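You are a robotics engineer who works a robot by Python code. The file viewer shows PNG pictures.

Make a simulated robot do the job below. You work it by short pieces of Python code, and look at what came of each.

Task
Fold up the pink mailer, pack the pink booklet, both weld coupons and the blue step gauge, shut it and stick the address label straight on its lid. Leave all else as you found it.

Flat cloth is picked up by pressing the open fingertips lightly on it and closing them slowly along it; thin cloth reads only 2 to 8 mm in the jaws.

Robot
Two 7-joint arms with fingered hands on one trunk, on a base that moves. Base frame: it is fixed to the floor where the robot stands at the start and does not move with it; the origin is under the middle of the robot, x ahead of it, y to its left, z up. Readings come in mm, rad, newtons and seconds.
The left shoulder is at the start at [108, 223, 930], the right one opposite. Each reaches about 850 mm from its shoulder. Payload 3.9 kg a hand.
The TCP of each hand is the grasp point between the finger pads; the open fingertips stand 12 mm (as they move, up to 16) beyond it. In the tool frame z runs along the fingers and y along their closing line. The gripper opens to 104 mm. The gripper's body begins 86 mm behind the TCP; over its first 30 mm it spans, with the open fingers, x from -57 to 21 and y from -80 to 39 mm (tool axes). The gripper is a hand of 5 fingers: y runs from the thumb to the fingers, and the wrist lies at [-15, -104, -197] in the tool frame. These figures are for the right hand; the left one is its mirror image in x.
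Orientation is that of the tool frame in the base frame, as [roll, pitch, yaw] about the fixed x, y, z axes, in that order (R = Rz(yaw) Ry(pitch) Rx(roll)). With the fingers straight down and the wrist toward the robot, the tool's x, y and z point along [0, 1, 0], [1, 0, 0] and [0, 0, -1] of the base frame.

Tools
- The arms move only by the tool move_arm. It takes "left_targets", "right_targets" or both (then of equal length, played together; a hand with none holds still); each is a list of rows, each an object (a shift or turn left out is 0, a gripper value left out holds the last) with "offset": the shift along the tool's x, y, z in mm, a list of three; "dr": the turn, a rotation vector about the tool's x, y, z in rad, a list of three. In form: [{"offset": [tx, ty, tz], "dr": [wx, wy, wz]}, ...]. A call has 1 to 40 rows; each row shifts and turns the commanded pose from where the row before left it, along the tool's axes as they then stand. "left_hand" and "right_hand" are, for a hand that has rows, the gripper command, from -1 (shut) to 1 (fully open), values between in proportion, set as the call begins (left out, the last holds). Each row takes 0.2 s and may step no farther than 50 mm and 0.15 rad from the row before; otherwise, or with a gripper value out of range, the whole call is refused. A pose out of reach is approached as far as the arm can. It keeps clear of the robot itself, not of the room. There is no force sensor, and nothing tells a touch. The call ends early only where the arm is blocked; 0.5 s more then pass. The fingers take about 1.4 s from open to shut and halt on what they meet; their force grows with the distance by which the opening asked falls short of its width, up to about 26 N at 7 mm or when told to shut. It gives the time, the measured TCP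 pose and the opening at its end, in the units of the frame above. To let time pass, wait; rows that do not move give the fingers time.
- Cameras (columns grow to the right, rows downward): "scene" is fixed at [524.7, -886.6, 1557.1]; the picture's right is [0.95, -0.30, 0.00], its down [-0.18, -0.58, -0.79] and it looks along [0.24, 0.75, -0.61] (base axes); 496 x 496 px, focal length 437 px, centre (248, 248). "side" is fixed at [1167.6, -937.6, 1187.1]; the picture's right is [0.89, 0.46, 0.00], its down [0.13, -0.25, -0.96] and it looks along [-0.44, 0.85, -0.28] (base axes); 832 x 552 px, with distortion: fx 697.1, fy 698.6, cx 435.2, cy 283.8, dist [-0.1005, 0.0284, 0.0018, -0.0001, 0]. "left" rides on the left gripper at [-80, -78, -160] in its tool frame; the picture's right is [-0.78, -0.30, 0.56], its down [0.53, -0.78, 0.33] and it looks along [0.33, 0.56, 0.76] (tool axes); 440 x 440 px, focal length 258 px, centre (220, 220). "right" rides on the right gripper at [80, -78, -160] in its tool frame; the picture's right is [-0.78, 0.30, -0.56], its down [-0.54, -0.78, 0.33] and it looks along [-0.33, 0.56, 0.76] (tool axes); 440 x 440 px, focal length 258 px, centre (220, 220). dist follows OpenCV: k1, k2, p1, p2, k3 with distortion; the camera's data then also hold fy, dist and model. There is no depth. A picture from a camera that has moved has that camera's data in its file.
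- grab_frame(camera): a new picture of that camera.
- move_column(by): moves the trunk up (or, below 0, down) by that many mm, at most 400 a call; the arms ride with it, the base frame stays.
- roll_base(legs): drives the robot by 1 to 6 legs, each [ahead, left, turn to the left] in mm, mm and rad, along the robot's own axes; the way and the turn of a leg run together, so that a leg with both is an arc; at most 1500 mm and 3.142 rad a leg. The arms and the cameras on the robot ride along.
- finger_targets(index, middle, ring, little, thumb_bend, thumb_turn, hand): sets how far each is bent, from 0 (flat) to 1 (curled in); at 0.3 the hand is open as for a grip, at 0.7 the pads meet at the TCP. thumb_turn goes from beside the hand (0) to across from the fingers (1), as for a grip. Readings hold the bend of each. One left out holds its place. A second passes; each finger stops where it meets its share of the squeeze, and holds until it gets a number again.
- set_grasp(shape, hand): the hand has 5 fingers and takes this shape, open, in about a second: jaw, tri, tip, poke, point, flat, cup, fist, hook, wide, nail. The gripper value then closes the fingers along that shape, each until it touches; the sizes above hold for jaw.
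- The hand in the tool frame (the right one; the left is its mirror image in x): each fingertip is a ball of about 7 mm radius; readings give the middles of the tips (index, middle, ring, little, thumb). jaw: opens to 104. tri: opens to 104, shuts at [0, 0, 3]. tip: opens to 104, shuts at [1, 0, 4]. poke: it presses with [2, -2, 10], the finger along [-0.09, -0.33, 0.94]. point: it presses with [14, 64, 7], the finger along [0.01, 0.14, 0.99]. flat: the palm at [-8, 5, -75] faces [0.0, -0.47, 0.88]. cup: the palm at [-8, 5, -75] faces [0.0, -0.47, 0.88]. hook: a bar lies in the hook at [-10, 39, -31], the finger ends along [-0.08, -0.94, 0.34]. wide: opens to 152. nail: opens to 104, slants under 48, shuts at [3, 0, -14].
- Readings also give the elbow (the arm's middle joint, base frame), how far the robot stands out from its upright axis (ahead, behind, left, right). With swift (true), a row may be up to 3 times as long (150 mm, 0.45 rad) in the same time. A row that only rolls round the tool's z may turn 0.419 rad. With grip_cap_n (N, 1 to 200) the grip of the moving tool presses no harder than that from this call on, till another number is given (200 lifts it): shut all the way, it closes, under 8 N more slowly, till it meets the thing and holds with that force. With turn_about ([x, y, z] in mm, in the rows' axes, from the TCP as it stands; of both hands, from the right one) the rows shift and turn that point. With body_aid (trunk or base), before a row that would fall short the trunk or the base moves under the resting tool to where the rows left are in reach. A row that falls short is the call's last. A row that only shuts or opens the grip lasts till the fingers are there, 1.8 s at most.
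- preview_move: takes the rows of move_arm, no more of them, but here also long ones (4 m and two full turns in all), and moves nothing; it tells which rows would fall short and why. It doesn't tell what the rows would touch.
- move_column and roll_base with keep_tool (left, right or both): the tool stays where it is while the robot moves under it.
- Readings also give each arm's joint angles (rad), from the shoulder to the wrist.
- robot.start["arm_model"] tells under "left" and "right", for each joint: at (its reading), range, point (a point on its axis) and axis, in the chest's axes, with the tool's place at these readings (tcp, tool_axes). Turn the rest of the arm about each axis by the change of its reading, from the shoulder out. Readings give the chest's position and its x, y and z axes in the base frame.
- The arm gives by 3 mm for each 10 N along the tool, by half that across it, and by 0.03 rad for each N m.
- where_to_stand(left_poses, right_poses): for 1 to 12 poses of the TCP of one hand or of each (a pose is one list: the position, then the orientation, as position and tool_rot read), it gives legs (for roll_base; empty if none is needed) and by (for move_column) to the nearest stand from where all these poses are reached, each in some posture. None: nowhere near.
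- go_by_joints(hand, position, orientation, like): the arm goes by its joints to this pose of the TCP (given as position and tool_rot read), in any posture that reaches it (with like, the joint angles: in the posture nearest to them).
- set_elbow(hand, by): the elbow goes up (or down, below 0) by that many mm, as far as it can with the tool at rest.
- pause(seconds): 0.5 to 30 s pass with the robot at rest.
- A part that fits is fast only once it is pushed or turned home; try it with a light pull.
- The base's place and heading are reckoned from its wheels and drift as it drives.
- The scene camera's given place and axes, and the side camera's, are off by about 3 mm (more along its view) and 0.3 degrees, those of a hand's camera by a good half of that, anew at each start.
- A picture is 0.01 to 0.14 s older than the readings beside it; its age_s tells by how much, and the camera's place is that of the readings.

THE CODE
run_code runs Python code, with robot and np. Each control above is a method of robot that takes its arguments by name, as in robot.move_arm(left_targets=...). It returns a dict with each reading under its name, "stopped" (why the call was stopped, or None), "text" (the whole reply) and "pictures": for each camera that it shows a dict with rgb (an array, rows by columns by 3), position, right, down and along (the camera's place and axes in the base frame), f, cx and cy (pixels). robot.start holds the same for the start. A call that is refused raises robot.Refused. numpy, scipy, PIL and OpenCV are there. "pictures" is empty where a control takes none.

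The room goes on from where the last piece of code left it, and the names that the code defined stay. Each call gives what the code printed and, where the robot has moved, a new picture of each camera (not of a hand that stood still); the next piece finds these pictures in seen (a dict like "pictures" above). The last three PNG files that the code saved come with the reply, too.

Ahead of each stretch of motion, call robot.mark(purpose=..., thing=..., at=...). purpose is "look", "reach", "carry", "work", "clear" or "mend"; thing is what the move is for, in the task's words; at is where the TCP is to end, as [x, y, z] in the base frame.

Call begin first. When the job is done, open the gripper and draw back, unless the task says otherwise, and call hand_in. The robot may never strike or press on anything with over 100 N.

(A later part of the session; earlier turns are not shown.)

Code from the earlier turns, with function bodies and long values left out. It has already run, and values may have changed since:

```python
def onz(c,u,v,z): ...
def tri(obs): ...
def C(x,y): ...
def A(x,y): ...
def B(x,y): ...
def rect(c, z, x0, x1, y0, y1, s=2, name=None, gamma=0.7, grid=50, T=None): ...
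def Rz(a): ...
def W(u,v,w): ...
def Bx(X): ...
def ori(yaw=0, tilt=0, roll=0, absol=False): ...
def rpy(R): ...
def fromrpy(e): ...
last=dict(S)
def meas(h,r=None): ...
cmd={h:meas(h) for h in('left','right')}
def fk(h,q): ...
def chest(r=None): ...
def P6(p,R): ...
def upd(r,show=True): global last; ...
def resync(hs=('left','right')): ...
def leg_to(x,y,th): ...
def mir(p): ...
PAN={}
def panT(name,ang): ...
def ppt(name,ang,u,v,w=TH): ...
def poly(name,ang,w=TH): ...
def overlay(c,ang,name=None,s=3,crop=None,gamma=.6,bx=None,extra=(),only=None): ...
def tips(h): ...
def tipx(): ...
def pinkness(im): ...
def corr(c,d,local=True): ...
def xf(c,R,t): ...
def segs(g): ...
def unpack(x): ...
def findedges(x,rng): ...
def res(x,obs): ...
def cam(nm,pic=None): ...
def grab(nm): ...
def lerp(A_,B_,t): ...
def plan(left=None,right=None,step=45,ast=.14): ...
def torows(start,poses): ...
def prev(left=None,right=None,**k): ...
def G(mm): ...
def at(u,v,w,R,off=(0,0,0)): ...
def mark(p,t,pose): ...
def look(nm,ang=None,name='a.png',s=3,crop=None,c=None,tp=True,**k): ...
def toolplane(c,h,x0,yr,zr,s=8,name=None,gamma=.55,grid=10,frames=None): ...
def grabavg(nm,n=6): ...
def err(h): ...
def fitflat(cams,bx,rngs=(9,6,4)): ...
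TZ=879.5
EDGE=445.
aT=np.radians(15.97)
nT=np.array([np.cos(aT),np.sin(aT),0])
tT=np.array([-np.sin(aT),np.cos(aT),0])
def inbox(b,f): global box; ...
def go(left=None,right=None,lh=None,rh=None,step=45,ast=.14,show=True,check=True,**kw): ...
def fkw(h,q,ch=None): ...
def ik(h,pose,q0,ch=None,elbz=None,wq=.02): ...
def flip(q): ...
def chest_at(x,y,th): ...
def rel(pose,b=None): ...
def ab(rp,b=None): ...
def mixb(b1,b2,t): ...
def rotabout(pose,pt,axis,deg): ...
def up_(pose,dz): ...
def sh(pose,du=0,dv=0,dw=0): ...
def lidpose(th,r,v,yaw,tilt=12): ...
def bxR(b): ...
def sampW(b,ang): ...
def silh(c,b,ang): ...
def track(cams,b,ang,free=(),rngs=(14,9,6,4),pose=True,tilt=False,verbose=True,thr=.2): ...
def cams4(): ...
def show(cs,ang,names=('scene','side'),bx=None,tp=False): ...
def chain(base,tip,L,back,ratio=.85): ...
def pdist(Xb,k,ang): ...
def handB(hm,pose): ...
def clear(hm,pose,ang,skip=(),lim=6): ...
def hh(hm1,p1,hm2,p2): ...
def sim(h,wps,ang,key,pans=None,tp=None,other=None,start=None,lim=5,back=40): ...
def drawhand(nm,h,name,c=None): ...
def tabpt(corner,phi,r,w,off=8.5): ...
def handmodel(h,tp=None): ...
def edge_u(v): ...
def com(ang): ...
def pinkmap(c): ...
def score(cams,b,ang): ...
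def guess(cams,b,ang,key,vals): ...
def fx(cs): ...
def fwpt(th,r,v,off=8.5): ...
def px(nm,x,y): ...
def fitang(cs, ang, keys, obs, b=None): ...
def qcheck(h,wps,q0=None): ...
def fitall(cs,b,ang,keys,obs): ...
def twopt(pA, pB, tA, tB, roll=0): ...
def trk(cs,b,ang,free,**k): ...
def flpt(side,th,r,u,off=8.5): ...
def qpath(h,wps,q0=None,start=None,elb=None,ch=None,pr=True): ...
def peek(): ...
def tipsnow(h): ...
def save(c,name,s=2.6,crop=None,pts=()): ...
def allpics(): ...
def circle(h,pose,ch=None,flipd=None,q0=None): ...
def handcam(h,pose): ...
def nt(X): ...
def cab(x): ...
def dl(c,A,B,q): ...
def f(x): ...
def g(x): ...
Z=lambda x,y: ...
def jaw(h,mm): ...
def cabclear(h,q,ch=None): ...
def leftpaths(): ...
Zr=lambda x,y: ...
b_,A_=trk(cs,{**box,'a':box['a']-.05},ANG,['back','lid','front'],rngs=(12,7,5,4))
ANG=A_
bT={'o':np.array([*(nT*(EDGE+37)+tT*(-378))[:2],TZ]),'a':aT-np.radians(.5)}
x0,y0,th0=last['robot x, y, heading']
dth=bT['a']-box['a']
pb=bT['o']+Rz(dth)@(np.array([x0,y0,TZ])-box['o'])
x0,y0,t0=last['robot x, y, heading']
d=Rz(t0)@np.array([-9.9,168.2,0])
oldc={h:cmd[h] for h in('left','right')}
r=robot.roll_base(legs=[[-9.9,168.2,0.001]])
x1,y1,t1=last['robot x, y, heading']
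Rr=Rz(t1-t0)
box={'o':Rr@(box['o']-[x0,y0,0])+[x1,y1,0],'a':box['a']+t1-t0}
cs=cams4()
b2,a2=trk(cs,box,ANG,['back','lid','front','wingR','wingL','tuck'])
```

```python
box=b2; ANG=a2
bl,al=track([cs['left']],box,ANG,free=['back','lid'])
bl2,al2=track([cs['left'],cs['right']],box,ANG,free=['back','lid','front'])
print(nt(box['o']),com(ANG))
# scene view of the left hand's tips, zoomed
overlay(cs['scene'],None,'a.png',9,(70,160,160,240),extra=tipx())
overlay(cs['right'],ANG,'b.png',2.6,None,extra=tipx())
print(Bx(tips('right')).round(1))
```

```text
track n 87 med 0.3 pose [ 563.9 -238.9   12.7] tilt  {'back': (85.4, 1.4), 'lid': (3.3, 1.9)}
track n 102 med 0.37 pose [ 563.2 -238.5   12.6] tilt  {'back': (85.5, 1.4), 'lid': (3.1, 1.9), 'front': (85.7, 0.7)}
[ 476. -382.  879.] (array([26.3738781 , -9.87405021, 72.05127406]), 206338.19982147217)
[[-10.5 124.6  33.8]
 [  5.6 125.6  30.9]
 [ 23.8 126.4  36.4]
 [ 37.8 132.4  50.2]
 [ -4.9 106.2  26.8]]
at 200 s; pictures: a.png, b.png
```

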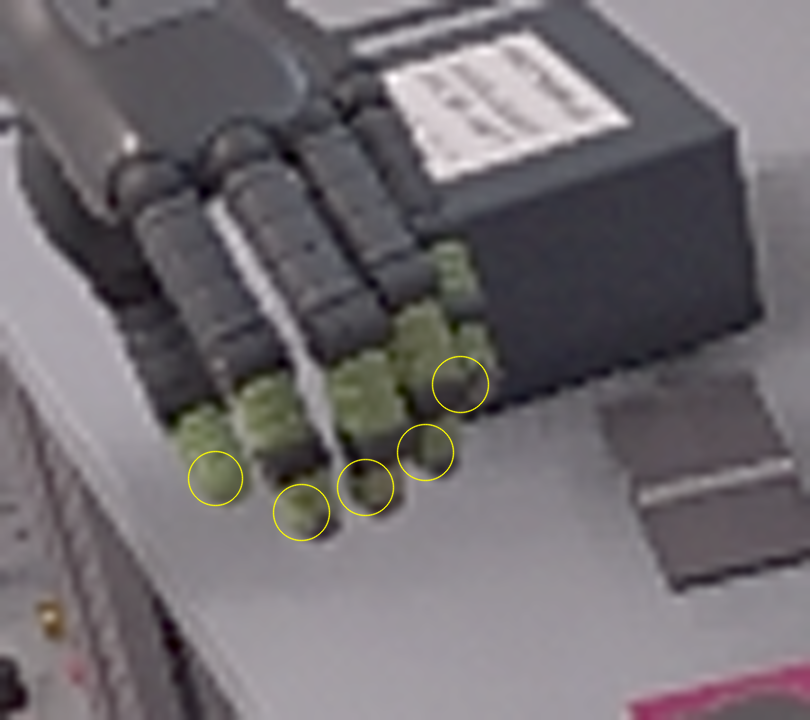

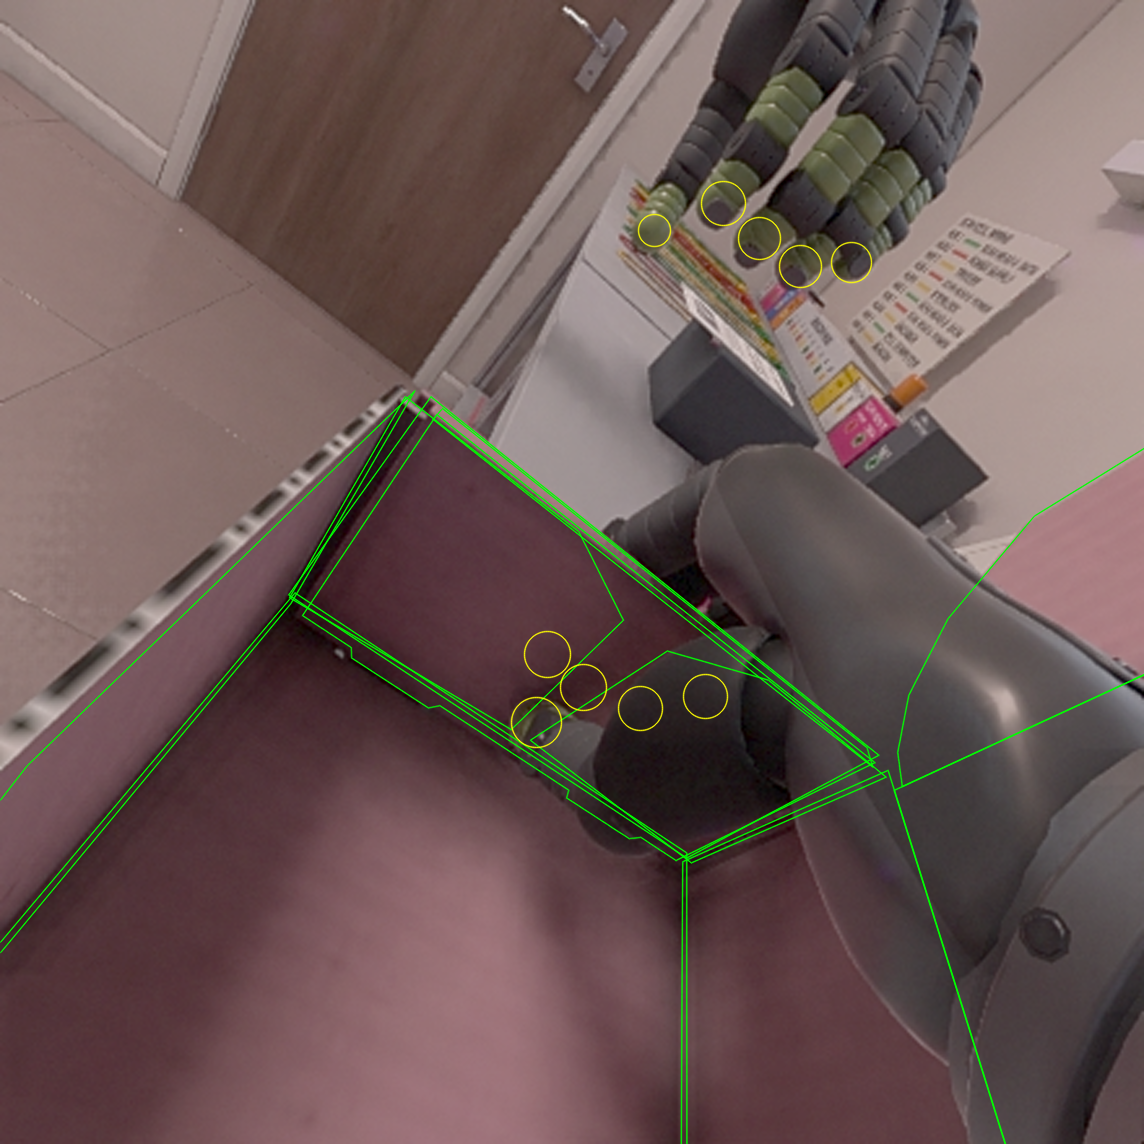

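```python
box={'o':np.array([563.0,-237.2,TZ]),'a':np.radians(13.0)}
J60=jaw('right',60)-[0,0,2.5]; J72L=jaw('left',72)-[0,0,2.5]
print(J60.round(1),J72L.round(1))
mt=J60[1]
R0w=cmd['right']
R1=up_(R0w,72)
R2=at(-60,-30,125,ori(78,30))
R3=at(-135,-205,70,ori(56,42),mt)
c1=at(-122,-225,5,ori(50,45),mt); c2=at(-104,-236,-46,ori(40,56),mt); c3=at(-63,-236,-47,ori(39,56),mt)
lift=[at(*flpt('R',th,r,u,8.5),ori(y,t),mt) for th,r,u,y,t in[(0,116,-61,38,57),(15,114,-57,41,57),(30,112,-48,50,56),(45,112,-34,62,55),(60,112,-16,76,54),(75,112,-3,88,53)]]
lift=[at(*flpt('R',th,r,u,o),ori(y,t),mt) for th,r,u,y,t,o in[(0,116,-61,38,57,22),(15,114,-57,41,57,20),(30,112,-48,50,56,16),(45,112,-34,62,55,13),(60,112,-16,76,54,10),(75,112,-3,88,53,9)]]
m1=at(-1,-125,114,ori(90,53),mt)
roll=[at(-10,-130,w,ori(90,t),J60[4]) for w,t in[(57,53),(51,33),(37,16)]]
Rw=[R1,R2,R3,c1,c2,c3]+lift+[m1]+roll
q=np.array(last['right_joint angles']); cur=cmd['right']
for i,w in enumerate(Rw):
    q,o=qpath('right',[w],q0=q,start=cur,pr=False); cur=w
    P=fkw('right',q)[2]
    print(i,q.round(2),np.round(o[0],2),'elb',nt(P[3]),'wr',nt(P[5]),cabclear('right',q))
sim('right',Rw[:6],ANG,None,tp=J60)
prev(right=Rw)
mtL=J72L[1]
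Lh=at(12,8,1,ori(-84,-2),mtL)
print('L tips',Bx(J72L@Lh[1].T+Lh[0]).round(1))
hmL=handmodel('left',J72L); print(clear(hmL,Lh,ANG,lim=15))
L1=at(-30,230,135,ori(-84,18)); L2=sh(at(12,20,100,ori(-84,4),mtL)); L3=at(12,8,25,ori(-84,-2),mtL)
sim('left',[L1,L2,L3,Lh],ANG,None,tp=J72L,lim=10)
qpath('left',[L1,L2,L3,Lh]); prev(left=[L1,L2,L3,Lh])
```

```text
[[  6.   37.    4.8]
 [-11.   37.    5.4]
 [-27.6  38.    1.4]
 [-42.6  37.1 -14.6]
 [  0.  -38.    3.8]] [[ -6.   43.    4.2]
 [ 11.   43.    4.9]
 [ 27.7  44.    0.9]
 [ 42.7  42.5 -15.9]
 [ -0.  -44.    3.2]]
0 [ 1.    0.16 -0.77  1.43  1.51 -1.27 -0.76] [0.56 0.  ] elb [ 298. -620. 1007.] wr [ 504. -433. 1128.] (285, 400)
1 [ 0.69  0.72 -0.59  2.05  1.59 -1.   -0.5 ] [0.47 0.  ] elb [ 184. -784.  989.] wr [ 380. -596. 1123.] (130, 236)
2 [-0.8   0.99  0.44  2.22  2.38 -0.63 -1.5 ] [0.29 0.03] elb [-102. -845. 1050.] wr [ 189. -775. 1005.] (122, 213)
3 [-0.72  0.95  0.2   2.04  2.63 -0.59 -1.91] [0.23 0.  ] elb [-100. -836. 1030.] wr [ 180. -782.  928.] (94, 215)
4 [-0.56  0.71  0.02  1.79  2.86 -0.7  -2.31] [0. 0.] elb [-106. -781.  963.] wr [ 165. -765.  830.] (98, 249)
5 [-0.42  0.68 -0.01  1.73  2.77 -0.66 -2.21] [0.1 0. ] elb [ -77. -774.  942.] wr [ 203. -764.  829.] (102, 249)
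6 [-0.45  0.71  0.02  1.81  2.8  -0.61 -2.2 ] [0.06 0.  ] elb [ -83. -780.  950.] wr [ 203. -761.  850.] (100, 249)
7 [-0.45  0.75  0.07  1.87  2.72 -0.61 -2.04] [0.15 0.  ] elb [ -78. -792.  959.] wr [ 215. -771.  882.] (92, 237)
8 [-0.33  0.79  0.11  1.86  2.52 -0.74 -1.76] [0.34 0.  ] elb [ -49. -803.  959.] wr [ 251. -789.  919.] (84, 218)
9 [-0.09  0.79  0.07  1.76  2.37 -0.98 -1.53] [0.49 0.  ] elb [   4. -804.  949.] wr [ 308. -804.  951.] (80, 207)
10 [ 0.22  0.7  -0.02  1.57  2.24 -1.3  -1.39] [0.62 0.  ] elb [  82. -784.  937.] wr [ 382. -804.  977.] (93, 217)
11 [ 0.47  0.59 -0.09  1.39  2.15 -1.55 -1.33] [0.46 0.  ] elb [ 151. -756.  941.] wr [ 447. -787.  995.] (119, 240)
12 [ 0.51  0.53 -0.13  1.41  2.11 -1.53 -1.3 ] [0.48 0.  ] elb [ 164. -741.  937.] wr [ 460. -755. 1002.] (139, 267)
13 [ 0.51  0.47 -0.17  1.47  2.06 -1.46 -1.26] [0.55 0.  ] elb [ 171. -724.  929.] wr [ 464. -713. 1004.] (162, 293)
14 [ 0.59  0.44 -0.19  1.59  1.7  -1.55 -1.04] [0.46 0.  ] elb [ 192. -713.  937.] wr [ 466. -678. 1063.] (174, 307)
15 [ 0.65  0.36 -0.24  1.65  1.4  -1.69 -0.93] [0.31 0.  ] elb [ 212. -691.  940.] wr [ 468. -632. 1091.] (196, 329)
0 None None None {} 
1 None None None {} 
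2 None None None {'front': (-0.1, 'thumb3')} 
3 None None None {} 
4 None None None {} 
5 None None None {'inR': (0.6, 'ring1')} 
35 rows: every row is in reach
right fingertips at the last pose, as now bent (base frame): [[564.0, -326.0, 931.0], [580.0, -324.0, 929.0], [597.0, -320.0, 934.0], [610.0, -310.0, 948.0], [573.0, -343.0, 927.0]]
L tips [[-4.9  6.2  1.7]
 [12.   8.   1. ]
 [28.7  8.6  5. ]
 [43.5 11.  21.8]
 [-8.  93.3  5.7]]
{'base': (-8.2, 'middle3'), 'ftL': (13.9, 'thumb3'), 'inL': (10.2, 'thumb3'), 'table': (-6.2, 'middle3')}
0 None None None {} 
1 None None None {'outL': (9.4, 'thumb3'), 'rimL': (8.3, 'thumb3'), 'inL': (8.3, 'thumb3')} 
2 None None None {'outL': (8.3, 'thumb3'), 'rimL': (1.3, 'thumb3'), 'inL': (1.3, 'thumb3'), 'ftL': (7.0, 'thumb3')} 
3 None None None {'base': (-8.2, 'middle3'), 'table': (-6.2, 'middle3')} 
0 [ 0.8   0.87 -0.42  1.71  1.89 -1.49 -0.88] elb [ 174.  168. 1035.] j6 0.52 e0
1 [ 0.97  0.39 -0.65  1.68  1.36 -1.57 -0.54] elb [ 296.   63. 1010.] j6 0.44 e0
2 [ 0.89  0.34 -0.73  1.62  1.21 -1.54 -0.59] elb [291.  43. 986.] j6 0.46 e0
3 [ 0.86  0.34 -0.74  1.61  1.19 -1.5  -0.62] elb [283.  42. 977.] j6 0.51 e0
8 rows: left hand would fall short: row 5 (row 5: the arm would meet the other arm; short by 8.0 mm and 0.017 rad; another posture of the arm reaches the last pose; with body_aid the robot looks for a place from which the rows are in reach)
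left fingertips at the last pose, as now bent (base frame): [[550.0, -227.0, 879.0], [566.0, -223.0, 879.0], [582.0, -217.0, 882.0], [596.0, -214.0, 895.0], [532.0, -154.0, 883.0]]
at 200 s; pictures: scene, side
```

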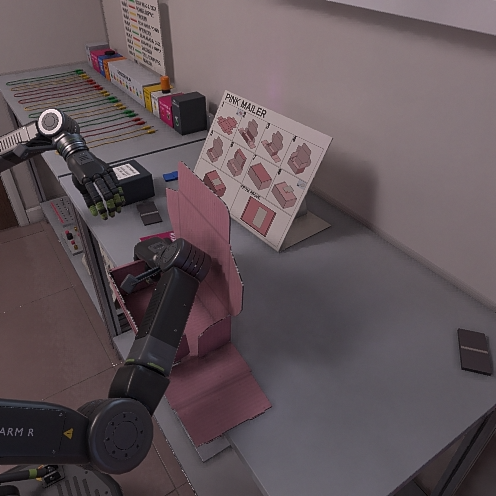

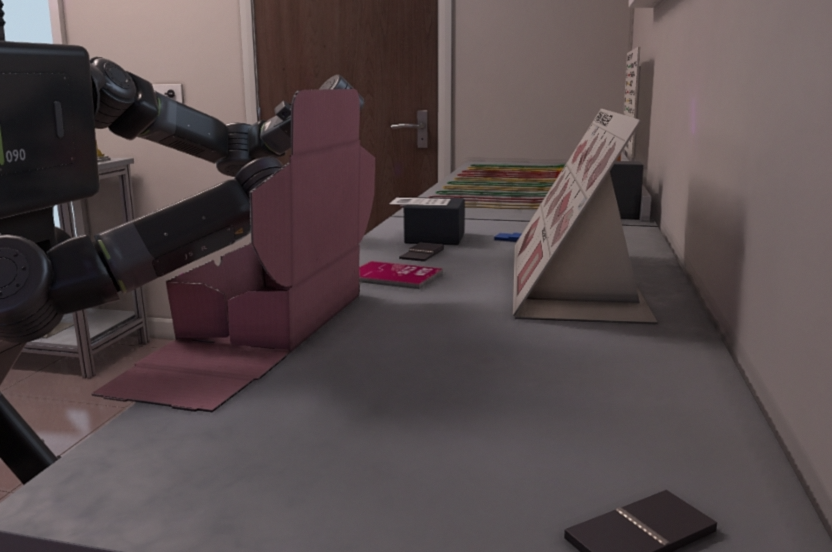

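```python
R2=at(-75,-50,135,ori(76,30))
R3=at(-140,-205,85,ori(58,41),mt)
c1=at(-125,-228,8,ori(52,45),mt); c2=at(-108,-236,-46,ori(44,55),mt); c3=at(-64,-236,-48,ori(42,55),mt)
sim('right',[R1,R2,R3,c1,c2,c3],ANG,None,tp=J60,lim=12)
hmR=handmodel('right',J60)
Lh=at(14,6,1,ori(-85,-1),mtL)
L1=at(-30,240,135,ori(-84,20)); L2=at(14,8,100,ori(-85,-1),mtL); L3=at(14,5,25,ori(-85,-1),mtL)
sim('left',[L1,L2,L3,Lh],ANG,None,tp=J72L,lim=10)
for w in [m1]+roll: print(hh(hmR,w,hmL,Lh),Bx(J60@w[1].T+w[0])[[1,4]].round(0))
for e in(None,930,900):
    print(e); qpath('right',[R1,R2,R3,c1,c2,c3]+lift[:3],elb=None if e is None else [1000,1000,980,950]+[e]*5)
prev(left=[None,L1,L2,L3,Lh],right=[R1,R2,R3,c1,c2])
```

```text
0 None None None {'lid': (6.2, 'wrist'), 'tuck': (8.0, 'wrist')} 
1 None None None {} 
2 None None None {} 
3 None None None {} 
4 None None None {} 
5 None None None {'inR': (1.0, 'ring1')} 
0 None None None {} 
1 None None None {} 
2 None None None {} 
3 None None None {'base': (-8.2, 'middle3'), 'table': (-6.2, 'middle3')} 
(120, 'middle3', 'middle1') [[  -1. -125.  114.]
 [ -12. -171.   55.]]
(86, 'middle3', 'middle1') [[   1.  -84.  116.]
 [ -10. -130.   57.]]
(58, 'middle3', 'middle1') [[   1.  -66.   91.]
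 [ -10. -130.   51.]]
(33, 'middle2', 'middle1') [[   1.  -57.   56.]
 [ -10. -130.   37.]]
None
0 [ 1.    0.16 -0.77  1.43  1.51 -1.27 -0.76] elb [ 457. -514. 1007.] j2 0.56 e0
1 [ 0.65  0.8  -0.54  2.13  1.61 -0.98 -0.46] elb [ 380. -729.  999.] j4 0.38 e0
2 [ 2.02  1.93 -2.49  2.25  2.79 -0.53 -1.82] elb [ 168. -866. 1124.] j5 0.07 e0
3 [ 1.97  1.92 -2.57  2.17  2.86 -0.45 -1.98] elb [ 167. -866. 1128.] j5 0.00 e45
4 [ 1.94  1.95 -2.57  2.17  2.86 -0.37 -1.99] elb [ 156. -866. 1127.] j3 0.00 e111
5 [ 1.97  1.79 -2.57  2.16  2.86 -0.21 -1.86] elb [ 207. -868. 1142.] j3 0.00 e125
6 [ 2.02  1.88 -2.57  2.2   2.86 -0.21 -1.86] elb [ 181. -867. 1128.] j3 0.00 e117
7 [ 2.08  1.91 -2.57  2.2   2.86 -0.27 -1.85] elb [ 174. -865. 1119.] j3 0.00 e99
8 [ 2.14  1.85 -2.57  2.16  2.86 -0.36 -1.81] elb [ 198. -866. 1126.] j3 0.00 e84
930
0 [ 0.98  0.13 -0.72  1.43  1.47 -1.31 -0.77] elb [ 452. -507. 1000.] j2 0.53 e0
1 [ 0.66  0.81 -0.54  2.13  1.62 -0.97 -0.46] elb [ 380. -730. 1000.] j4 0.38 e0
2 [-0.59  0.75  0.51  2.25  2.05 -0.93 -1.16] elb [ 115. -795.  980.] j4 0.27 e0
3 [-0.56  0.6   0.38  2.03  2.11 -0.92 -1.48] elb [  95. -761.  950.] j4 0.49 e0
4 [-0.51  0.53  0.2   1.77  2.43 -0.87 -1.95] elb [  95. -738.  930.] j5 0.43 e0
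5 [-0.39  0.62  0.07  1.71  2.55 -0.75 -2.02] elb [ 136. -751.  930.] j5 0.31 e0
6 [-0.44  0.59  0.11  1.81  2.57 -0.66 -2.02] elb [ 121. -748.  930.] j5 0.30 e0
7 [-0.42  0.6   0.18  1.87  2.43 -0.7  -1.82] elb [ 127. -749.  930.] j5 0.43 e0
8 [-0.3   0.65  0.2   1.86  2.31 -0.84 -1.6 ] elb [ 163. -755.  930.] j5 0.55 e0
900
0 [ 0.98  0.13 -0.72  1.43  1.47 -1.31 -0.77] elb [ 452. -507. 1000.] j2 0.53 e0
1 [ 0.66  0.81 -0.54  2.13  1.62 -0.97 -0.46] elb [ 380. -730. 1000.] j4 0.38 e0
2 [-0.59  0.75  0.51  2.25  2.05 -0.93 -1.16] elb [ 115. -795.  980.] j4 0.27 e0
3 [-0.56  0.6   0.38  2.03  2.11 -0.92 -1.48] elb [  95. -761.  950.] j4 0.49 e0
4 [-0.45  0.34  0.36  1.77  2.17 -1.03 -1.78] elb [  84. -685.  900.] j5 0.69 e0
5 [-0.36  0.43  0.23  1.71  2.25 -0.89 -1.82] elb [ 120. -703.  900.] j5 0.62 e0
6 [-0.4   0.4   0.26  1.81  2.25 -0.8  -1.79] elb [ 106. -698.  900.] j5 0.62 e0
7 [-0.37  0.42  0.3   1.87  2.17 -0.84 -1.63] elb [ 117. -703.  900.] j4 0.64 e0
8 [-0.25  0.49  0.31  1.86  2.1  -0.99 -1.46] elb [ 157. -713.  900.] j4 0.65 e0
16 rows: every row is in reach
left fingertips at the last pose, as now bent (base frame): [[552.0, -228.0, 879.0], [569.0, -224.0, 879.0], [585.0, -219.0, 882.0], [599.0, -216.0, 895.0], [535.0, -155.0, 882.0]]
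right fingertips at the last pose, as now bent (base frame): [[484.0, -500.0, 813.0], [498.0, -508.0, 810.0], [511.0, -521.0, 814.0], [522.0, -532.0, 829.0], [482.0, -513.0, 797.0]]
at 200 s; pictures: scene, side
```

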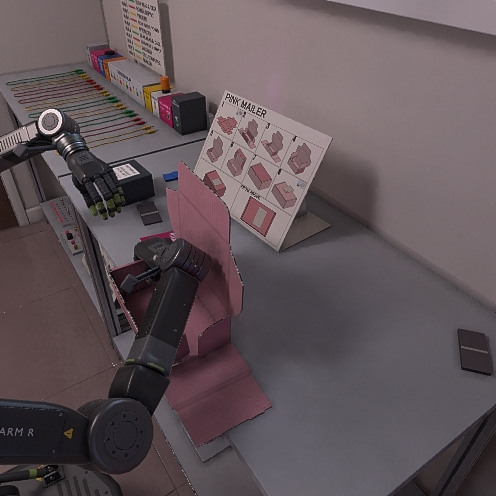

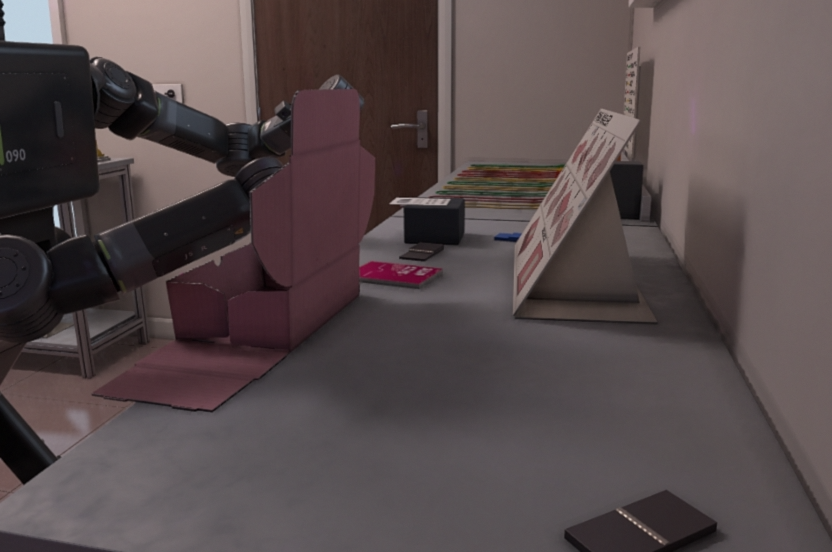

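```python
R1=sh(R0w,-8,0,72)
mark('reach','pink mailer',R3)
go(left=[None,None,L1,L2],right=[R0w,R1,R2,R3],rh=G(60),lh=G(72),step=[45,30,45,45])
print(cabclear('right',np.array(last['right_joint angles'])))
cs=cams4(); b2,a2=trk(cs,box,ANG,['back','lid','front','wingR','wingL','tuck','ftR','btR'])
bl2,al2=track([cs['left'],cs['right']],b2,a2,free=['back','lid','front'])
show(cs,a2,('scene','right','left'),bx=b2,tp=True)
```

```text
t 205.7 stopped: None
left box [ -4.6  47.9 101.6] err(box) [-3.9 -1.9 -4.1] rot 0.6 w 72.5 q [ 1.14  0.44 -0.9   1.65  1.45 -1.48 -0.48] elb [ 313.   77. 1055.]
right box [-169.5 -232.4   64. ] err(box) [-3.5 -6.6 -0.8] rot 0.2 w 59.3 q [-0.55  0.66  0.55  2.25  2.   -1.04 -1.12] elb [ 109. -774.  958.]
(115, 235)
track n 301 med 0.43 pose [ 562.6 -235.7   13.3] tilt  {'back': (85.5, 0.6), 'lid': (2.3, 0.9), 'front': (85.8, 0.8), 'wingR': (11.9, 0.7), 'wingL': (0.7, 1.2), 'tuck': (0.7, 1.2), 'ftR': (95.9, 25.0), 'btR': (82.8, 25.0)}
track n 177 med 0.41 pose [ 564.5 -236.2   13.1] tilt  {'back': (87.4, 0.7), 'lid': (2.3, 1.2), 'front': (86.6, 0.3)}
at 206 s; pictures: scene, right, left, side, a.png, b.png, c.png
```

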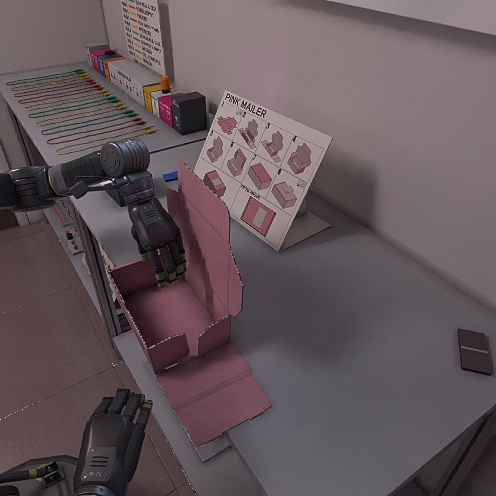

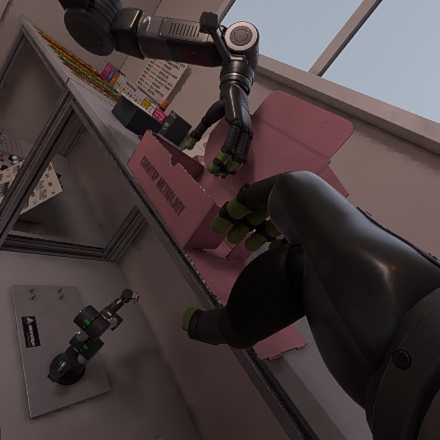

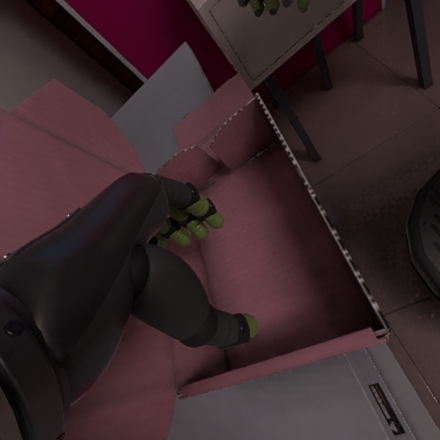

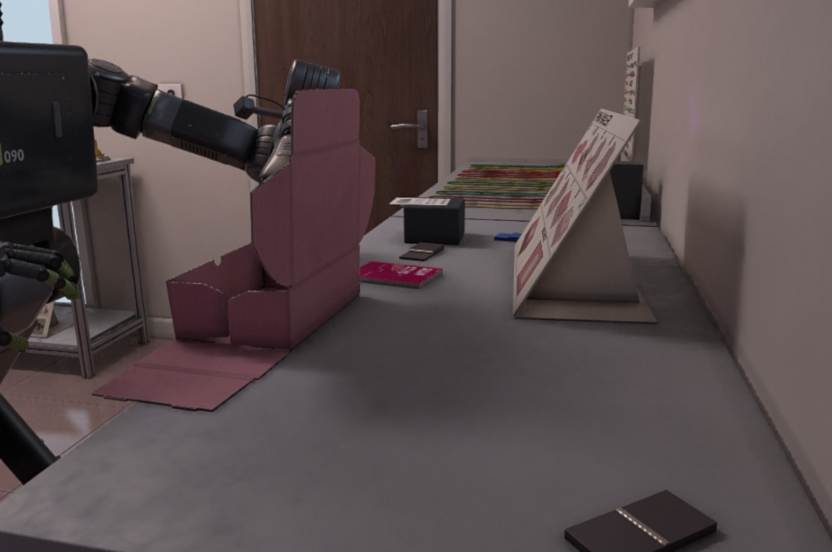

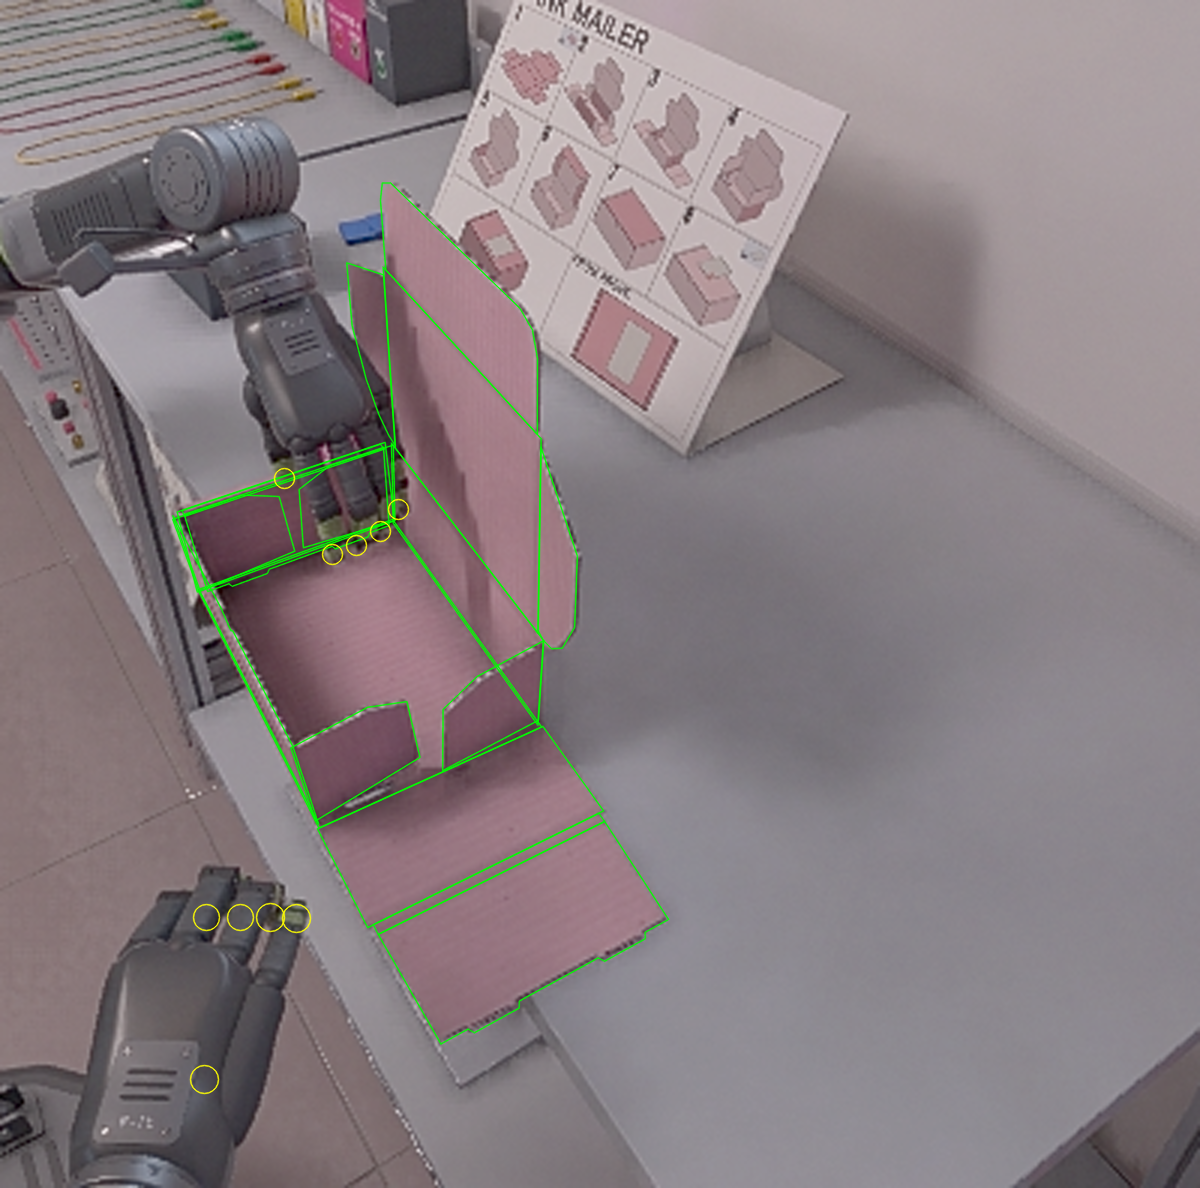

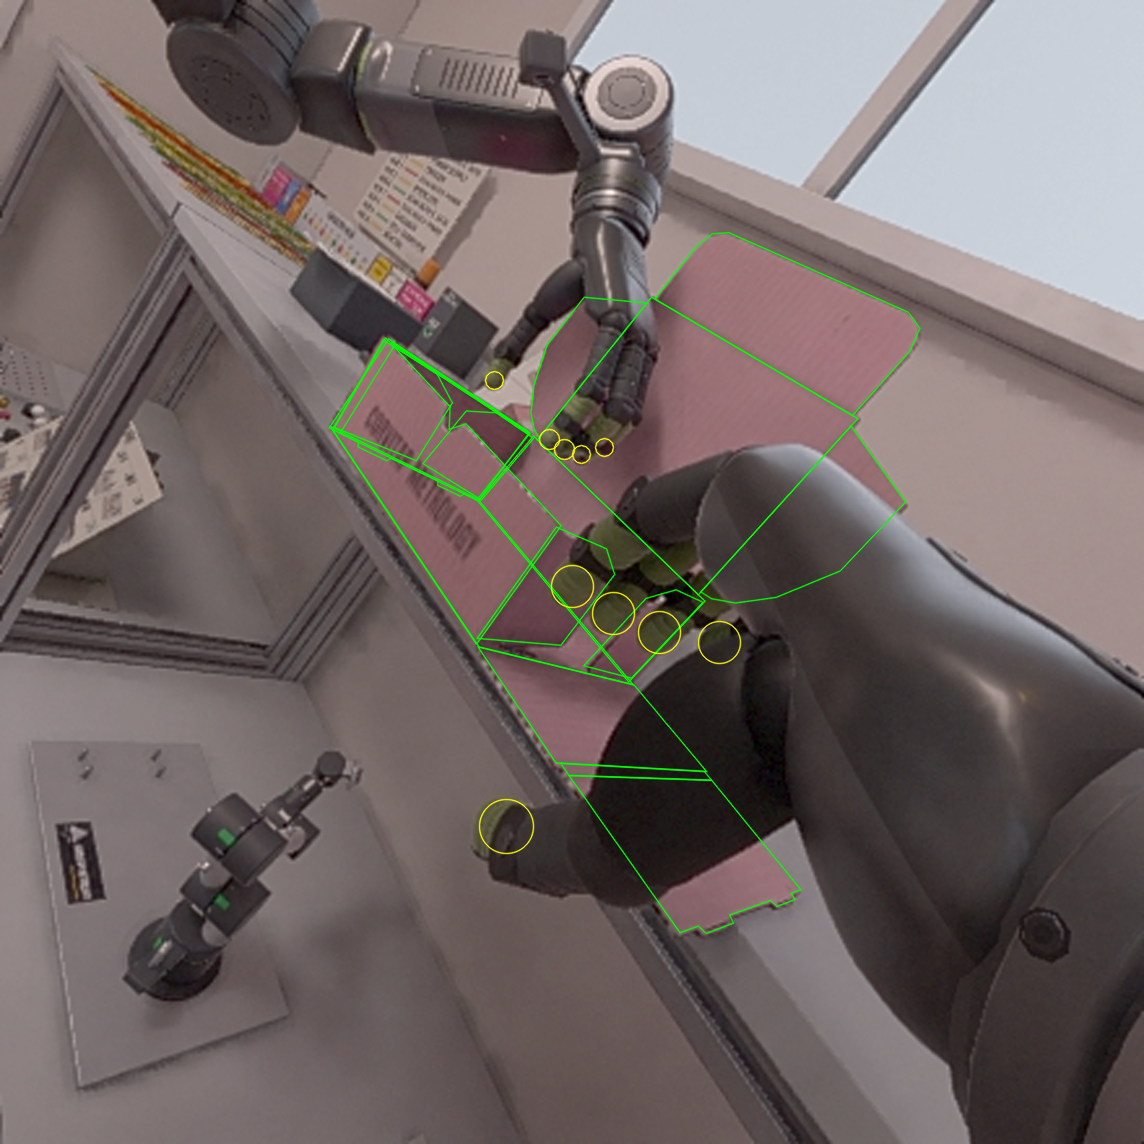

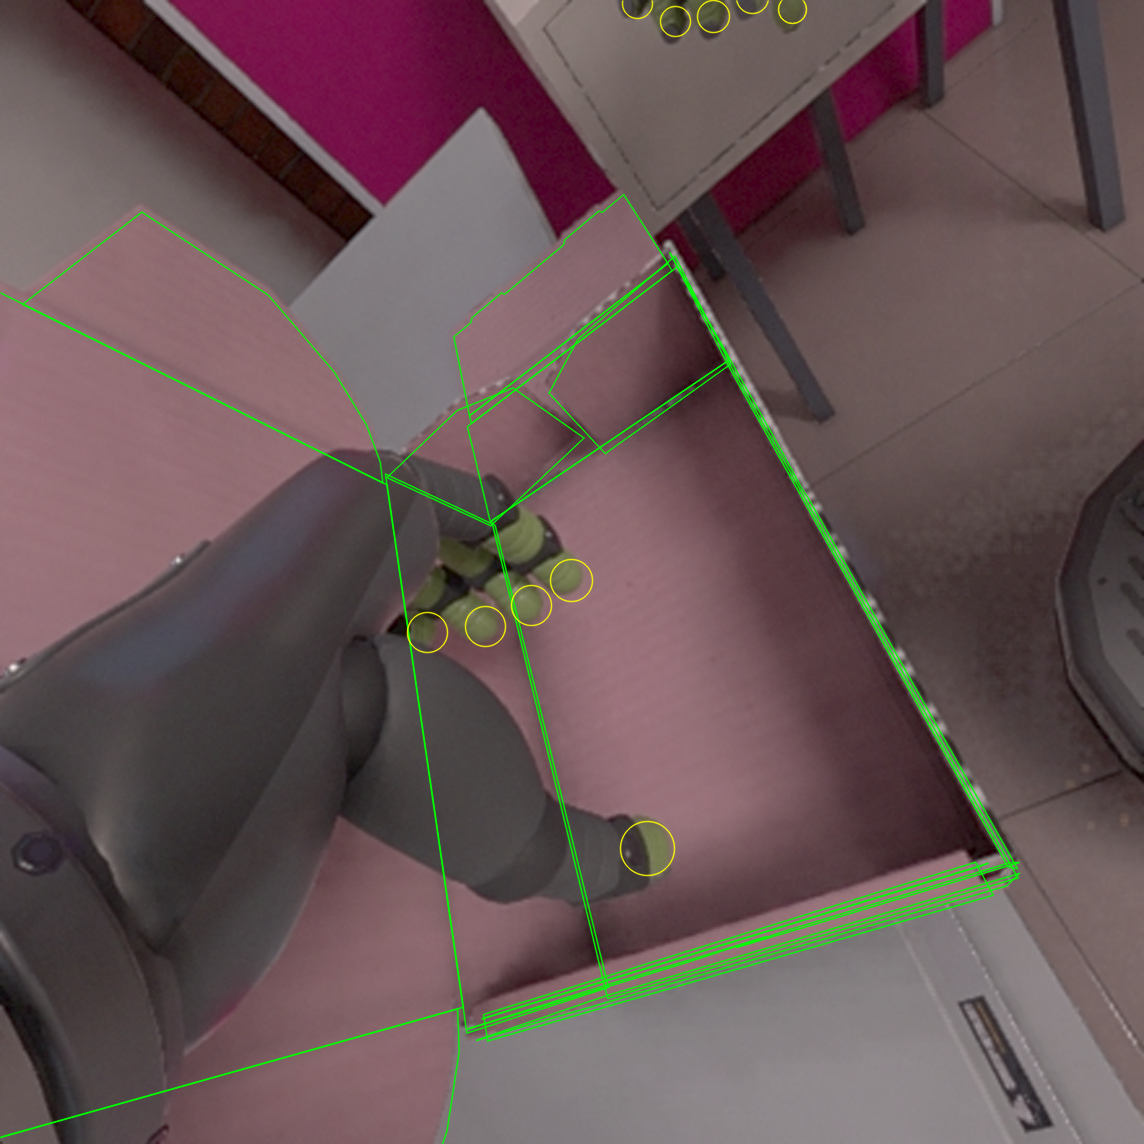

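```python
resync(); ANG=a2
box={'o':np.array([563.5,-236.0,TZ]),'a':np.radians(13.2)}
L3=at(14,4,25,ori(-85,-1),mtL); Lh=at(14,4,1,ori(-85,-1),mtL)
c1=at(-125,-228,8,ori(52,45),mt); c2=at(-108,-236,-46,ori(44,55),mt); c3=at(-64,-236,-48,ori(42,55),mt)
qpath('right',[c1,c2,c3])
mark('reach','pink mailer',c3)
go(left=[L3,Lh,None],right=[c1,c2,c3],step=[40,25,25])
print(Bx(tips('left')).round(1),Bx(tips('right')).round(1),cabclear('right',np.array(last['right_joint angles'])))
cs=cams4(); b2,a2=trk(cs,box,ANG,['back','lid','front','wingR','outR'])
show(cs,a2,('scene','side','right'),bx=b2,tp=True)
```

```text
0 [-0.54  0.59  0.38  2.03  2.08 -0.94 -1.46] elb [  97. -759.  943.] j4 0.49 e0
1 [-0.5   0.5   0.23  1.78  2.37 -0.89 -1.91] elb [  93. -730.  921.] j5 0.49 e0
2 [-0.36  0.49  0.18  1.71  2.31 -0.84 -1.85] elb [ 125. -718.  904.] j5 0.55 e0
t 207.8 stopped: None
left box [-2.3 45.8 14.6] err(box) [-1.6  0.   7.9] rot 0.9 w 72.2 q [ 0.98  0.45 -0.94  1.6   1.36 -1.33 -0.6 ] elb [ 287.   74. 1012.]
right box [ -88.3 -239.   -75.8] err(box) [ 2.1  6.  -0.6] rot 0.6 w 59.3 q [-0.3   0.28  0.35  1.71  2.04 -1.03 -1.71] elb [ 119. -657.  878.]
[[-4.6  3.5 10.1]
 [11.6  4.9 11. ]
 [29.8  4.7 14. ]
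 [43.6  4.6 27.7]
 [-5.4 90.2 12.1]] [[ -74.  -218.3  -47.6]
 [ -62.4 -230.8  -47.2]
 [ -53.5 -244.9  -44. ]
 [ -49.9 -262.5  -35.7]
 [-102.8 -251.9 -108.6]] (111, 251)
track n 287 med 0.35 pose [ 562.8 -236.1   13.3] tilt  {'back': (85.7, 0.5), 'lid': (2.2, 0.7), 'front': (86.1, 0.8), 'wingR': (11.9, 0.6), 'outR': (0.5, 0.1)}
at 208 s; pictures: scene, right, left, side, a.png, b.png, c.png
```

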